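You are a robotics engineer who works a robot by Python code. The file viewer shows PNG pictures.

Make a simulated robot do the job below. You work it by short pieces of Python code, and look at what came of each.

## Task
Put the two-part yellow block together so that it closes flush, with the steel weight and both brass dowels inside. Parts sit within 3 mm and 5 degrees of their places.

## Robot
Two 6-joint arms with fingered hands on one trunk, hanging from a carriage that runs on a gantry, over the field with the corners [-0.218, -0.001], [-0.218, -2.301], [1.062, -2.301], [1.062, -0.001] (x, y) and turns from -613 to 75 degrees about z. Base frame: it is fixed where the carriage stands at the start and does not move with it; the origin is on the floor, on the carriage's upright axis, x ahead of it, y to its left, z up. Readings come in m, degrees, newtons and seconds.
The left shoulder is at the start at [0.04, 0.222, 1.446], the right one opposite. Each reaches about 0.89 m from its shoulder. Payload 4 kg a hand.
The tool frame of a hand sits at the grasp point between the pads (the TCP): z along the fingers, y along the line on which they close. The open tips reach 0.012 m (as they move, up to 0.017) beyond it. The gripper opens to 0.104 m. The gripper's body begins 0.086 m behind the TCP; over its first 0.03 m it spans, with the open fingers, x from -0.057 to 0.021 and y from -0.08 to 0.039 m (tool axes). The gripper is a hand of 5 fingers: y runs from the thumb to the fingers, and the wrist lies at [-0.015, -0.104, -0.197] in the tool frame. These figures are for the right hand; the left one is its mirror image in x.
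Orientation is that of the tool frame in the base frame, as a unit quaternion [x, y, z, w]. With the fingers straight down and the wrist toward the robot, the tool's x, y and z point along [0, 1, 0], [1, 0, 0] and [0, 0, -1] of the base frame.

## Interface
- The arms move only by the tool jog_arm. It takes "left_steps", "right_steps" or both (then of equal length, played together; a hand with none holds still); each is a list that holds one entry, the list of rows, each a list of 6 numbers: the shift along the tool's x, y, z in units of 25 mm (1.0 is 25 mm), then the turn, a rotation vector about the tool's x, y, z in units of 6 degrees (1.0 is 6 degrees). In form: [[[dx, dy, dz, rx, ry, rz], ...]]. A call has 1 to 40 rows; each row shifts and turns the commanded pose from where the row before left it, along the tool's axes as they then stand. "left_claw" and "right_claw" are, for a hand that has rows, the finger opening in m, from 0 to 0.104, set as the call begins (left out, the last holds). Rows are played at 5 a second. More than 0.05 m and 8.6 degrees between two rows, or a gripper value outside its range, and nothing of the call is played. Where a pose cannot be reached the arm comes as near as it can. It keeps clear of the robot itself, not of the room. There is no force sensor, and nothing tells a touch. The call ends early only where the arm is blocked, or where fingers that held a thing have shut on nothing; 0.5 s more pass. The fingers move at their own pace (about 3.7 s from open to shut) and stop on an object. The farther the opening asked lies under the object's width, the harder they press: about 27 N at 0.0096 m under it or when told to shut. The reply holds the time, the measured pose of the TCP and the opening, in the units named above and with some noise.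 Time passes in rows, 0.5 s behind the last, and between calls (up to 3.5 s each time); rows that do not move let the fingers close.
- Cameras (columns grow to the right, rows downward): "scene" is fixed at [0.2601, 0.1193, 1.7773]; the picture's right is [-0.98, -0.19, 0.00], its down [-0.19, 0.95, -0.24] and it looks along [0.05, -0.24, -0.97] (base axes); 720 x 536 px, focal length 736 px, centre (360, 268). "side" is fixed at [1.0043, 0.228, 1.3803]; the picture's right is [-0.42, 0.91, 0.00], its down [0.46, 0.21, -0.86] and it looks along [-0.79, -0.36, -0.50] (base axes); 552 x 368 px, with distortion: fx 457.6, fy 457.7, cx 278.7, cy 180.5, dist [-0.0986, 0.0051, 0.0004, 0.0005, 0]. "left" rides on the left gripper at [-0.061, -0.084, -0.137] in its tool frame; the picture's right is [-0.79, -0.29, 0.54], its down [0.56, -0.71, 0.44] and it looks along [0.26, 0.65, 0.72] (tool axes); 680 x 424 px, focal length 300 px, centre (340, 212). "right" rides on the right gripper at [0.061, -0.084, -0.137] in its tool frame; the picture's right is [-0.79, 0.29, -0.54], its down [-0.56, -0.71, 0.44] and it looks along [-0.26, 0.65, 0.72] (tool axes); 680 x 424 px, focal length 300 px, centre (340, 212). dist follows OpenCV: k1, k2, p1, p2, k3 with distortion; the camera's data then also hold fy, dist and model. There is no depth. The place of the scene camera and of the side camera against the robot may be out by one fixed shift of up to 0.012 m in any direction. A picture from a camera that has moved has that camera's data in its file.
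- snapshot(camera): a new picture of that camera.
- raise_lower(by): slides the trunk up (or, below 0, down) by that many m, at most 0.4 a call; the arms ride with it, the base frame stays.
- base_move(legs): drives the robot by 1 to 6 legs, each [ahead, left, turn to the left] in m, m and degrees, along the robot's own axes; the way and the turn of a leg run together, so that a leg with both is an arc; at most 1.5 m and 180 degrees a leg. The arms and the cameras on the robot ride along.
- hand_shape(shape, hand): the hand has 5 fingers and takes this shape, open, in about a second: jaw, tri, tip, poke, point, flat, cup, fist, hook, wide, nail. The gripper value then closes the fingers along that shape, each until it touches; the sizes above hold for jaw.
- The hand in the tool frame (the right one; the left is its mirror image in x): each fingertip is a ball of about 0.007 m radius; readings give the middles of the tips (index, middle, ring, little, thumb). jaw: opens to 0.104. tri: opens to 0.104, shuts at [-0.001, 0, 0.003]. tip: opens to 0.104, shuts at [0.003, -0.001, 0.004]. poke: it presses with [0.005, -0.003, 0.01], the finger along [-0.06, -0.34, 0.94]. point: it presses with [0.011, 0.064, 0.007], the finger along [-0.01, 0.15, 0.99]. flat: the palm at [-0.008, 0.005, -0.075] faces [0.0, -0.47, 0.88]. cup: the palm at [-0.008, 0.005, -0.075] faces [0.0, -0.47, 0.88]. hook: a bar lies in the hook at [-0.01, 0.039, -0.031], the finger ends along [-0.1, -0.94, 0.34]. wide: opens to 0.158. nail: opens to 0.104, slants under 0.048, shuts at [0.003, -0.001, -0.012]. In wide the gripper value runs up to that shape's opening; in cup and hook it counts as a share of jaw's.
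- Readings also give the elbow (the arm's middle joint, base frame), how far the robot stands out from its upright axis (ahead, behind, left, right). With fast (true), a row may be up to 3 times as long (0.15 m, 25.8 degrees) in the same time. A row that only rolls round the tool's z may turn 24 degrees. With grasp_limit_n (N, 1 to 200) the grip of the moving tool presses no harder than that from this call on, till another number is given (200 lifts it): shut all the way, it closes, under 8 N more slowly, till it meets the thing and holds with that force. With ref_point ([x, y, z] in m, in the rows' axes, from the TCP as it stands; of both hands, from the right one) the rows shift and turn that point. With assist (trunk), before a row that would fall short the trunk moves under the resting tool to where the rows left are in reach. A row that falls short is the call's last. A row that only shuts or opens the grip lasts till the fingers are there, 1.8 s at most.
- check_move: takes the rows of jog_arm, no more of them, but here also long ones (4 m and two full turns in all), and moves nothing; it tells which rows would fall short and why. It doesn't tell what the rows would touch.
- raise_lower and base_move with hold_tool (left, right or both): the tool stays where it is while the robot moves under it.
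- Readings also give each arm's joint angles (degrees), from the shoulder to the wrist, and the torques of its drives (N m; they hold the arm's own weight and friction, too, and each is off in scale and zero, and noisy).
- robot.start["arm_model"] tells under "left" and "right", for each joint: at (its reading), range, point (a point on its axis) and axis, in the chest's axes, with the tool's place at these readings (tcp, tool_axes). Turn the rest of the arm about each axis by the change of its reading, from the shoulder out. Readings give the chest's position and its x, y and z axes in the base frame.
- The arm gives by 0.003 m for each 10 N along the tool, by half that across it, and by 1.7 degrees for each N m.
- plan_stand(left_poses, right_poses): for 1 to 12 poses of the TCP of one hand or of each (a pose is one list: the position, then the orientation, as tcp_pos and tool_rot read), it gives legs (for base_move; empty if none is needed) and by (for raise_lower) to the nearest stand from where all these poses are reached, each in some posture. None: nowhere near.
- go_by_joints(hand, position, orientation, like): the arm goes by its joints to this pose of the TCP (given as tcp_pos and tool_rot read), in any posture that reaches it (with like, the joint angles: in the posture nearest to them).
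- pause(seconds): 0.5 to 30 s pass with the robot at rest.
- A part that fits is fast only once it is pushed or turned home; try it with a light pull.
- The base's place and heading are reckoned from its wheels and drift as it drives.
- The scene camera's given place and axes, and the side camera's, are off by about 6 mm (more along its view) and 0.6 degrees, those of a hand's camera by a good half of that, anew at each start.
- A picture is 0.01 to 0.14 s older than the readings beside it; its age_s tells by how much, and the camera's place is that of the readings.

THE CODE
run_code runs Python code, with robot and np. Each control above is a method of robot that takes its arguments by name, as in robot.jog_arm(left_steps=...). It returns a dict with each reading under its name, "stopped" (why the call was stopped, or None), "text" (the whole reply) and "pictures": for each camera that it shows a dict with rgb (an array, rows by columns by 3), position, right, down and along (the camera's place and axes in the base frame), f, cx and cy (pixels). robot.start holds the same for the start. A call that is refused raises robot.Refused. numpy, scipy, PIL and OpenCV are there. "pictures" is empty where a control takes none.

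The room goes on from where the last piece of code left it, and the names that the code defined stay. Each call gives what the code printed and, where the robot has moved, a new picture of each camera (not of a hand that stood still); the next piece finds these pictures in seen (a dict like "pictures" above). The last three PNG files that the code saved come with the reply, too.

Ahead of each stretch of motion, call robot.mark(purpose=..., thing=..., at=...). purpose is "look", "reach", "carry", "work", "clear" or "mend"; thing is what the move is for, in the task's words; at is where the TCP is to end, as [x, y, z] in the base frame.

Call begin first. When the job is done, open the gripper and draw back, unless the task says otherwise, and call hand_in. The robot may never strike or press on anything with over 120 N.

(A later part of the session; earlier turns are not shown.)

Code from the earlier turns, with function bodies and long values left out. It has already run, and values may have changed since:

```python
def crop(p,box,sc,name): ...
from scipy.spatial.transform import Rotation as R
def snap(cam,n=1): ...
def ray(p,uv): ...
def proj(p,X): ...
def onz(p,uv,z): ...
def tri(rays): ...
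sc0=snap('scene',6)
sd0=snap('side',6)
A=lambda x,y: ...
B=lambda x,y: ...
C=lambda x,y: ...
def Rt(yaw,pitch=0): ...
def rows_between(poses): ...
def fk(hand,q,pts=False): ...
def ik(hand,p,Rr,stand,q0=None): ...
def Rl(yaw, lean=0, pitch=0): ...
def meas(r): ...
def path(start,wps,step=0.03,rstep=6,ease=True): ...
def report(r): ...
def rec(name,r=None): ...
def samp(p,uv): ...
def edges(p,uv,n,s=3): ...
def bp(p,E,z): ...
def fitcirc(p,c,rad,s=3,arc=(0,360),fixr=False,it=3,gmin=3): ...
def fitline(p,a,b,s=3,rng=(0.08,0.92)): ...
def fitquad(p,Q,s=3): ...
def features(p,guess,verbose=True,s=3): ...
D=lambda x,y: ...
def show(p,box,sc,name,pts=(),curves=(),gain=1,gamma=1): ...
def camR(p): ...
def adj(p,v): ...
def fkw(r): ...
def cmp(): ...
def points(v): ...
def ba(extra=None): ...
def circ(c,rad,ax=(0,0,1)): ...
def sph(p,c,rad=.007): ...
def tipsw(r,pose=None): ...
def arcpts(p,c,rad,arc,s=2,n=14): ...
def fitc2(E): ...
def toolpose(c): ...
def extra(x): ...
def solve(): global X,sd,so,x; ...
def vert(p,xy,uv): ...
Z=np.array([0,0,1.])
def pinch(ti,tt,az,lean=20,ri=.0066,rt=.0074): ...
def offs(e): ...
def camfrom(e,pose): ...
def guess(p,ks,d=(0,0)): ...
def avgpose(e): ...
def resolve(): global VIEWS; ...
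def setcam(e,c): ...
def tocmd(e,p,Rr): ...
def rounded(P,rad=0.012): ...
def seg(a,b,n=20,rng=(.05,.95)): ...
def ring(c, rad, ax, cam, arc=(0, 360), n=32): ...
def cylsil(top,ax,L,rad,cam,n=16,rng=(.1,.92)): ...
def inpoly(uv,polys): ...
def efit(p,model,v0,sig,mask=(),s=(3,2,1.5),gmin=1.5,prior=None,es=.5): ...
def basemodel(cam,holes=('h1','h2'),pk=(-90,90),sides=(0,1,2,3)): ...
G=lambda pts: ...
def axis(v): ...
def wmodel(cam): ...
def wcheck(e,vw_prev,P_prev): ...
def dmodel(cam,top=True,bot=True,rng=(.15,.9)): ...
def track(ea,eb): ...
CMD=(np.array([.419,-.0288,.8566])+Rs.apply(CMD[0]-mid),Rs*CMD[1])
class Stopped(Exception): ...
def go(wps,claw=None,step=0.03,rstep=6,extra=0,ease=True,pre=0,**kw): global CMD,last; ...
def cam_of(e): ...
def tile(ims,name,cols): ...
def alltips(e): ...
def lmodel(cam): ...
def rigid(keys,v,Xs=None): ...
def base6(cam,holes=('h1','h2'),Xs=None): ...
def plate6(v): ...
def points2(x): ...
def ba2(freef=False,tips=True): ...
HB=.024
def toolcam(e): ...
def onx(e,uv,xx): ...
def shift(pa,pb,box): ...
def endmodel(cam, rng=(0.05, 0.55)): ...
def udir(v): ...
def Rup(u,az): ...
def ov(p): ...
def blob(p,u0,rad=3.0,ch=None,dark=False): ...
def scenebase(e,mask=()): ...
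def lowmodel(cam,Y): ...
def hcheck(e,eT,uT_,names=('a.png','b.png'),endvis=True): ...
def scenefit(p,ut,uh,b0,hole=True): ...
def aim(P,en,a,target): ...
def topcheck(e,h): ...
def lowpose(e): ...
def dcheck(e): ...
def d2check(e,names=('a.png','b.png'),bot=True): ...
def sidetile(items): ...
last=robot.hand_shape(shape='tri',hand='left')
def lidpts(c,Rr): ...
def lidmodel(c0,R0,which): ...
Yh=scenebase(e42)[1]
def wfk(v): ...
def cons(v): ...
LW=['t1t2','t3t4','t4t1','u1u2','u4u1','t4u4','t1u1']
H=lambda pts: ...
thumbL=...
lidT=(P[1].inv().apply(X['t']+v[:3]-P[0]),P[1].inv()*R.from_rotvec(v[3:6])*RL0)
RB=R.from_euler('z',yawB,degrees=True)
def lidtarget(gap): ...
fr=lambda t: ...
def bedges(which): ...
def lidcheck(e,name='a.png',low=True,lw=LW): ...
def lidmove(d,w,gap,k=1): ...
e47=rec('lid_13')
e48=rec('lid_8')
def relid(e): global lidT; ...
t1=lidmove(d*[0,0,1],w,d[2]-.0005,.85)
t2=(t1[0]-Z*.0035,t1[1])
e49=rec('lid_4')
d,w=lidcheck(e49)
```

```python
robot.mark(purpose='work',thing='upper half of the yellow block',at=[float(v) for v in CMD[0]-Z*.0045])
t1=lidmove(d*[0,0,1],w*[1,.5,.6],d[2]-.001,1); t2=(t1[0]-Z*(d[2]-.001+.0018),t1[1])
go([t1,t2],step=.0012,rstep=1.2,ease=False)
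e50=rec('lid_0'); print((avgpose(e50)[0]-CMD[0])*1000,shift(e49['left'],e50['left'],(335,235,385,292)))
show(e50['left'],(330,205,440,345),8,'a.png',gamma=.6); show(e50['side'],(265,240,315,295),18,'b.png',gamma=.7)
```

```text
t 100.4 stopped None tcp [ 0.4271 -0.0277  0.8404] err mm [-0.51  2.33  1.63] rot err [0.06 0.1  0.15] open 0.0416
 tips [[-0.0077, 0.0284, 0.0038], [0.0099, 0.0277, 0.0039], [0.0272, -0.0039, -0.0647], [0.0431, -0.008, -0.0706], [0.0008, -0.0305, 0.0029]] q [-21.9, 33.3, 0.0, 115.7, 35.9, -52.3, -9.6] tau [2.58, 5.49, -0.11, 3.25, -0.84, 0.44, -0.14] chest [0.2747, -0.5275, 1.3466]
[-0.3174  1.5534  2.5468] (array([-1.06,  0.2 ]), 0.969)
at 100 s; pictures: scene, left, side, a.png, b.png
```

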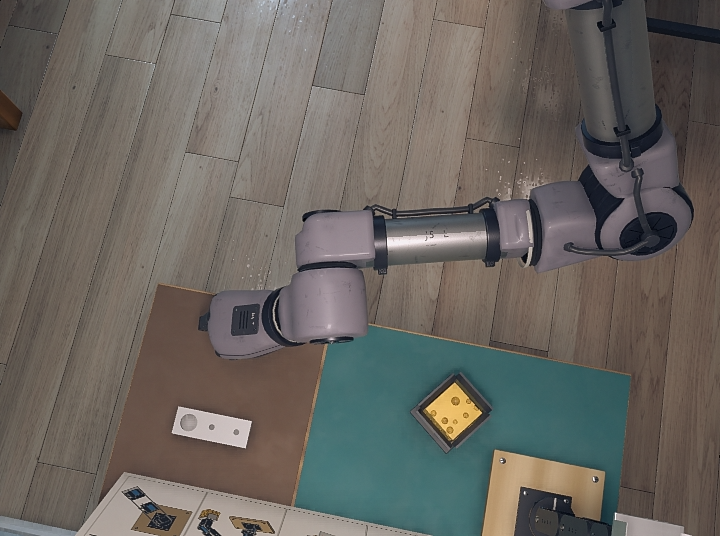

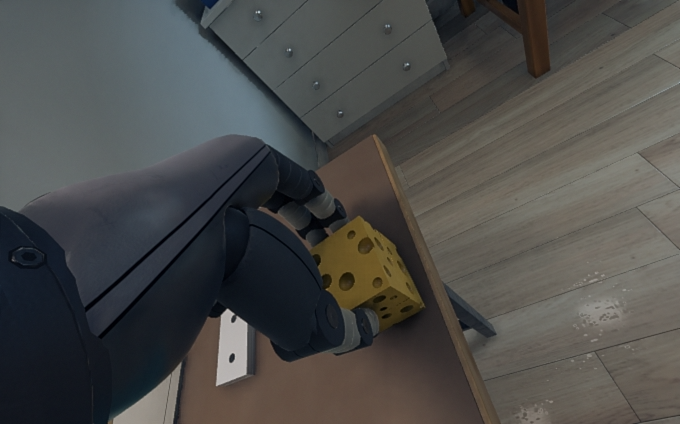

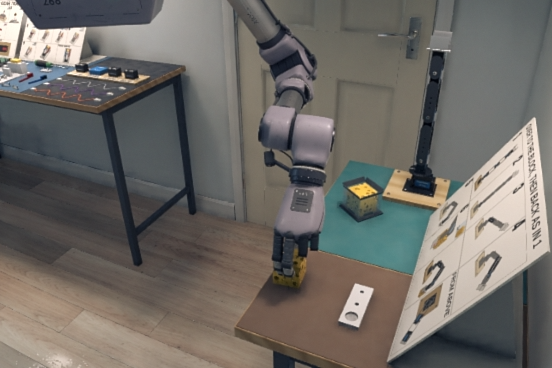

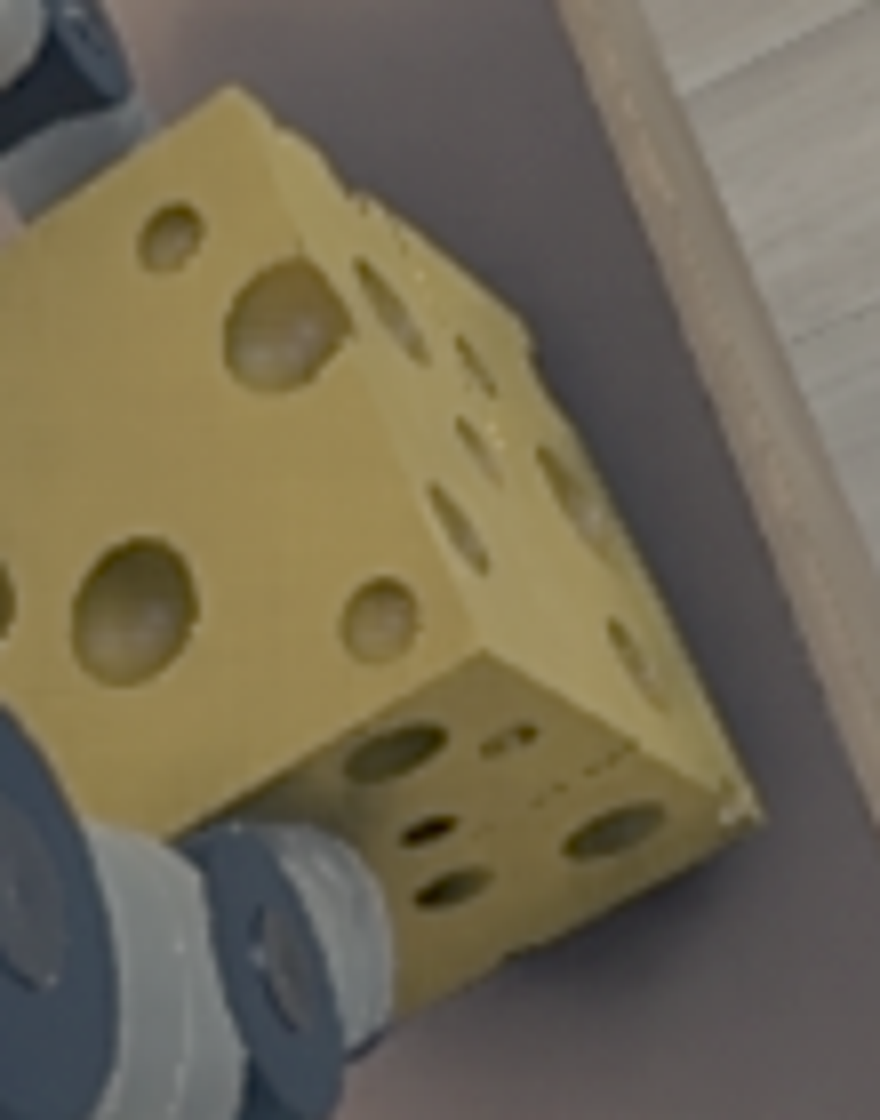

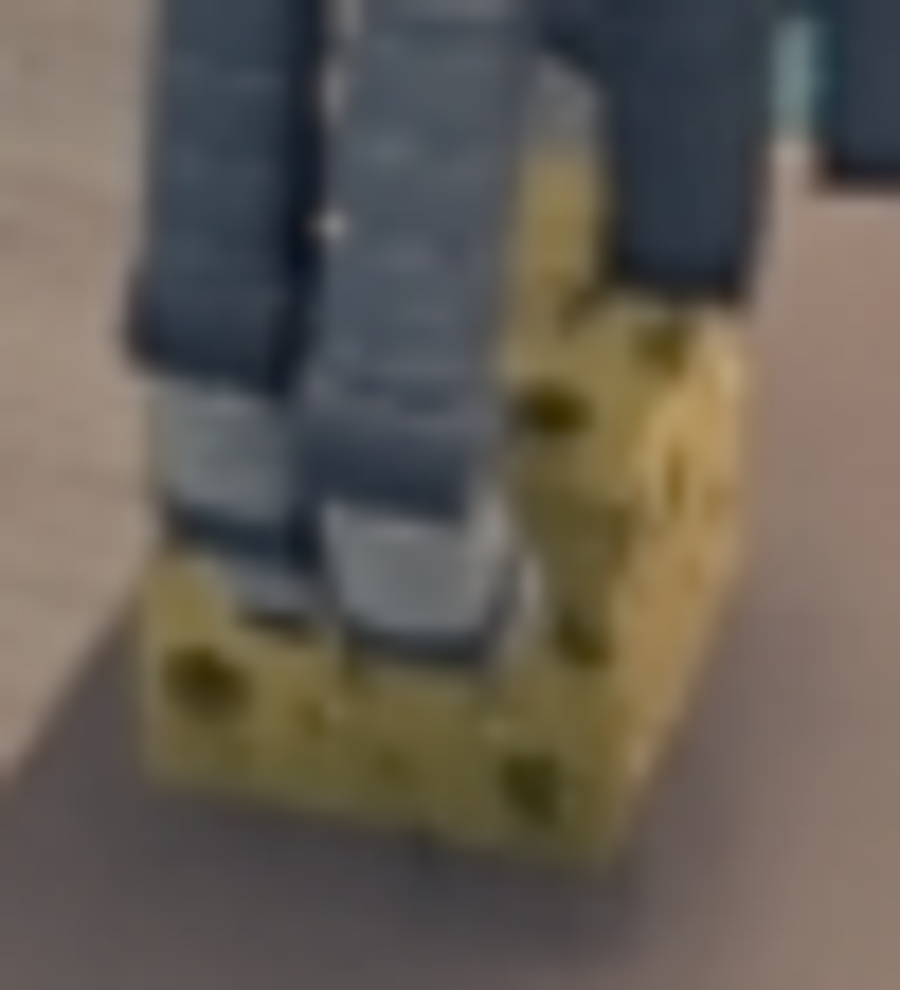

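```python
end=np.array([.375,-.085,.95])
robot.mark(purpose='clear',thing='yellow block',at=[float(v) for v in end])
try: go([(CMD[0]+Z*.0018,CMD[1])],claw=0.075,extra=4)
except Stopped as s: print(s)
if last['left_opening']<0.062:
    try: go([],claw=0.075,extra=1)
    except Stopped as s: print(s)
e51=rec('lid_released')
p0=CMD[0]; Rr=CMD[1]
try: go([(q,Rr) for q in rounded([p0,p0+Z*.05,end],.02)],step=.02)
except Stopped as s:
    print(s)
    if 'held thing' in str(s): go([(q,CMD[1]) for q in rounded([CMD[0],np.r_[CMD[0][:2],max(p0[2]+.05,CMD[0][2]+.01)],end],.02)],step=.02)
e52=rec('clear'); e52['side']=snap('side',10)
pl=cam_of(e52); u=proj(pl,Yh['pk'])[0].astype(int)
show(pl,(u[0]-55,u[1]-55,u[0]+55,u[1]+55),9,'a.png',gamma=.7); show(e52['side'],(258,232,328,302),14,'b.png',gamma=.8)
show(e51['left'],(320,205,440,355),7,'c.png',gamma=.6)
```

```text
t 101.9 stopped None tcp [ 0.4263 -0.0274  0.8397] err mm [-1.31  2.63 -0.87] rot err [0.06 0.1  0.15] open 0.073
 tips [[-0.0107, 0.045, 0.0036], [0.0097, 0.0441, 0.0038], [0.0258, -0.0069, -0.0568], [0.0419, -0.0102, -0.0624], [-0.0002, -0.0467, 0.0029]] q [-22.0, 33.5, 0.0, 115.7, 35.9, -52.3, -9.5] tau [3.85, 6.66, -0.11, 6.12, -0.87, 0.69, -0.11] chest [0.2747, -0.5276, 1.3465]
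t 104.1 stopped None tcp [ 0.3886 -0.0704  0.9349] err mm [ 13.6  14.6 -15.1] rot err [0.06 0.1  0.15] open 0.0737
 tips [[-0.0107, 0.045, 0.0036], [0.0097, 0.0441, 0.0038], [0.027, -0.0061, -0.055], [0.0419, -0.0102, -0.0624], [-0.0002, -0.0467, 0.0029]] q [-52.0, 73.6, 0.0, 133.3, 10.0, -32.2, 48.2] tau [2.96, 6.57, -0.28, 3.45, -0.93, 0.62, -0.1] chest [0.2748, -0.5277, 1.3467]
at 104 s; pictures: scene, left, side, a.png, b.png, c.png
```

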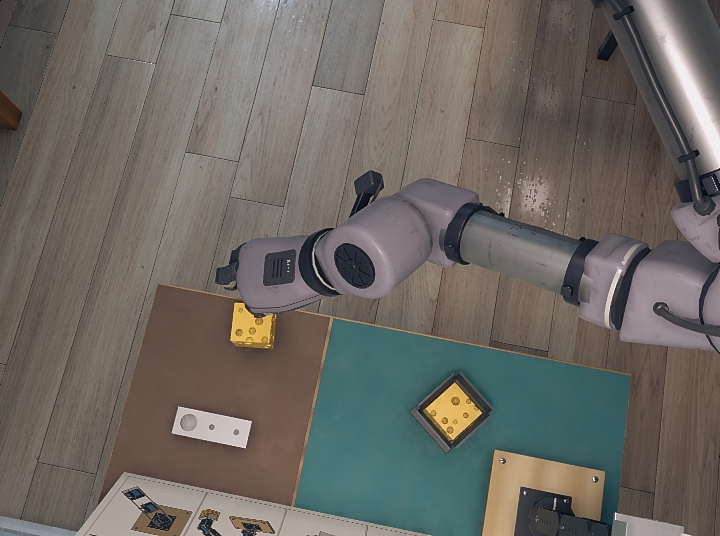

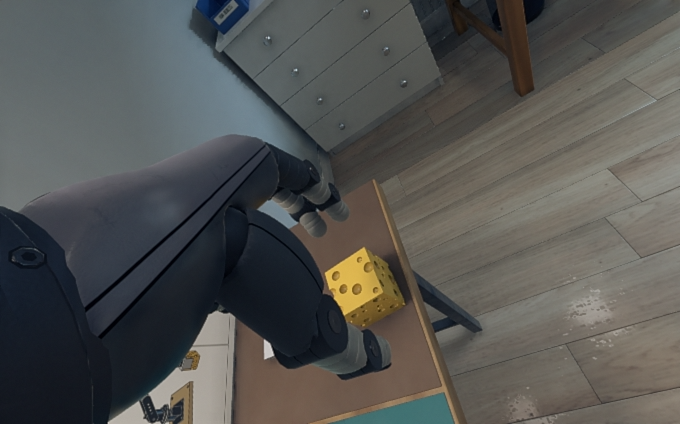

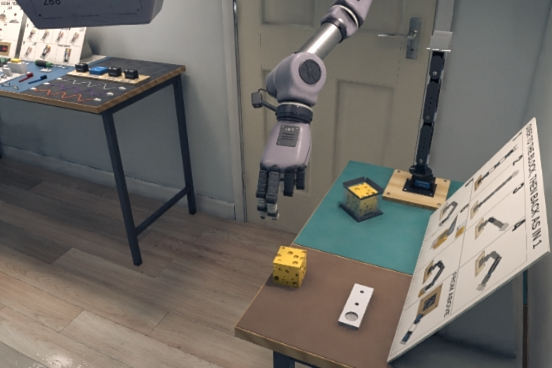

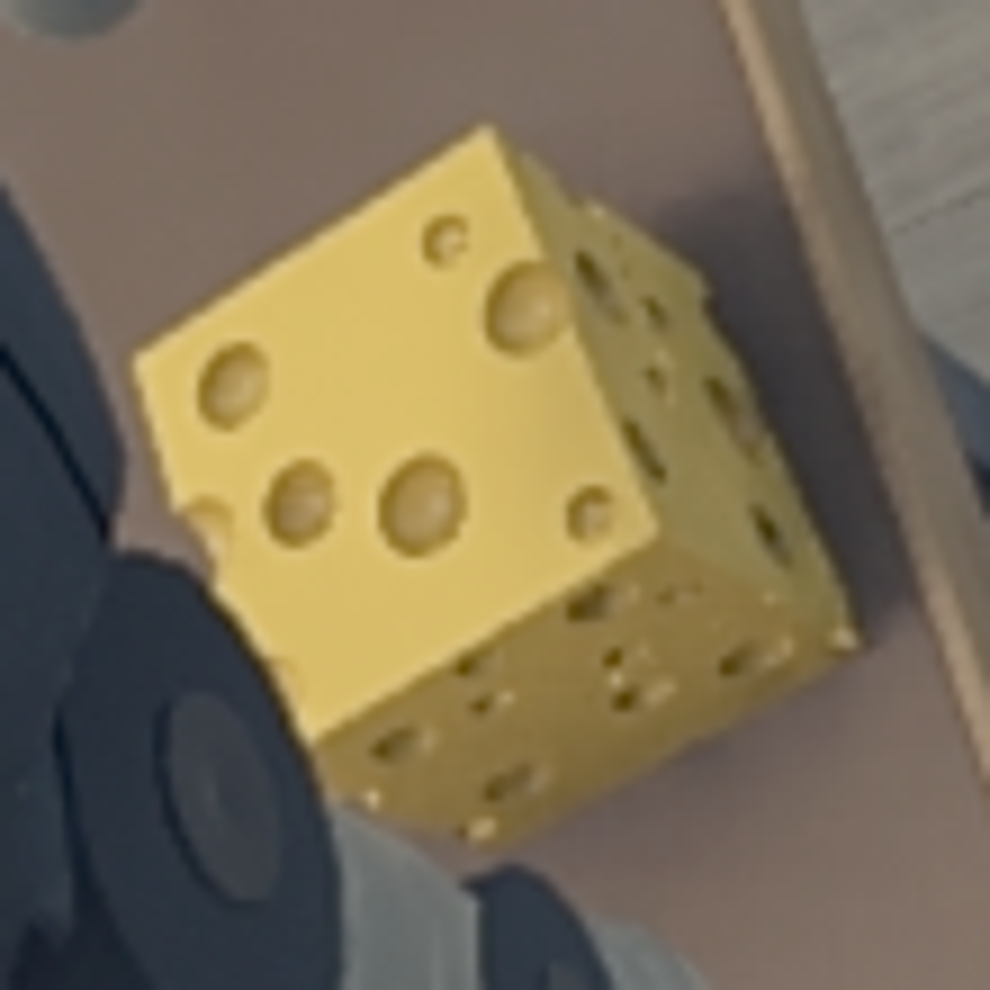

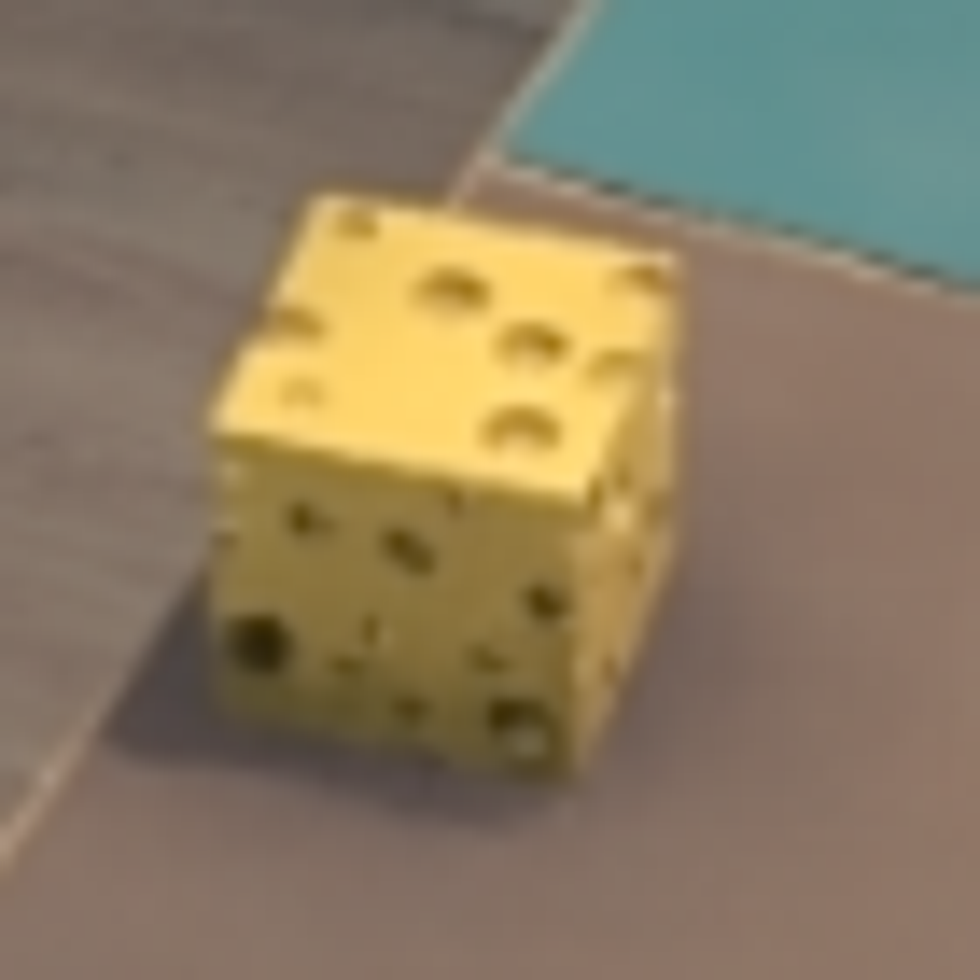

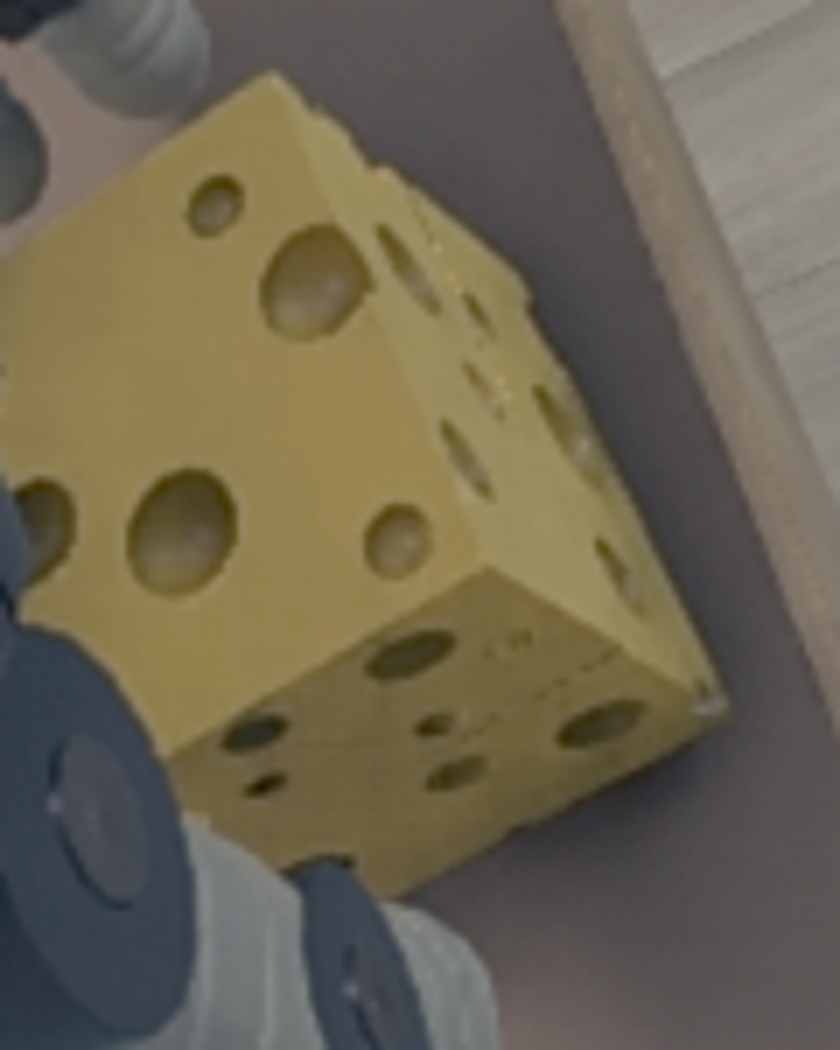

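```python
print(last['text'][:420]); print(last['left_elbow'])
for e in(e51,e52):
    pl=cam_of(e)
    m=lambda v:lidmodel(Yh['pk']+Z*HB+v[:3],R.from_rotvec(v[3:6])*RB,['t1t2','t3t4','t4t1','t1u1','t4u4'])(np.r_[v[6:9],0,0,v[9]])+bedges(['c1c2','c2c3','b1c1','b2c2'])(v[:6])
    v,s_,E,r_,c=efit(pl,m,[0]*10,[.002,.002,.0005,.003,.003,.02,.003,.003,.003,.05],[thumbL] if e is e51 else [],s=(2.5,1.5,1),gmin=1)
    print('upper vs lower mm',(v[6:9]*1000).round(2),'yaw',np.degrees(v[9]).round(2),'block moved',(v[:3]*1000).round(1))
for nm,cam,p0_,b in[('plate','scene',sc0,(168,400,256,436)),('sample','scene',sc0,(405,365,495,455)),('board','scene',sc0,(115,480,280,515)),('model arm','side',sd0,(410,110,440,200))]: print(nm,shift(p0_,e52[cam],b))
```

```text
clock: 104.1
left_tcp_pos: [0.3886, -0.0704, 0.9349]
left_tool_rot: [0.659, 0.752, 0.01, 0.001]
left_opening: 0.0737
left_shape: tri
left_fingertips: [[-0.0107, 0.045, 0.0036], [0.0097, 0.0441, 0.0038], [0.027, -0.0061, -0.055], [0.0419, -0.0102, -0.0624], [-0.0002, -0.0467, 0.0029]]
left_joint angles: [-52.0, 73.6, 0.0, 133.3, 10.0, -32.2, 48.2]
left_joint torques: [2.96, 6.57, -0.28, 3.45, -0.93, 0.62, -0.1]
left_e
[-0.0105, -0.05, 1.2607]
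upper vs lower mm [ 0.31  0.27 -0.29] yaw 0.54 block moved [-0.6  1.  -0.1]
upper vs lower mm [-0.67 -0.36  1.37] yaw 0.0 block moved [0.4 0.4 0.1]
plate (array([0.01, 0.03]), 0.999)
sample (array([-0.01,  0.04]), 0.996)
board (array([0.01, 0.01]), 0.996)
model arm (array([-0.17,  0.13]), 0.976)
at 104 s; pictures: none, as the robot has not moved
```

Request:
hand_in()

```text
Handed in.
```

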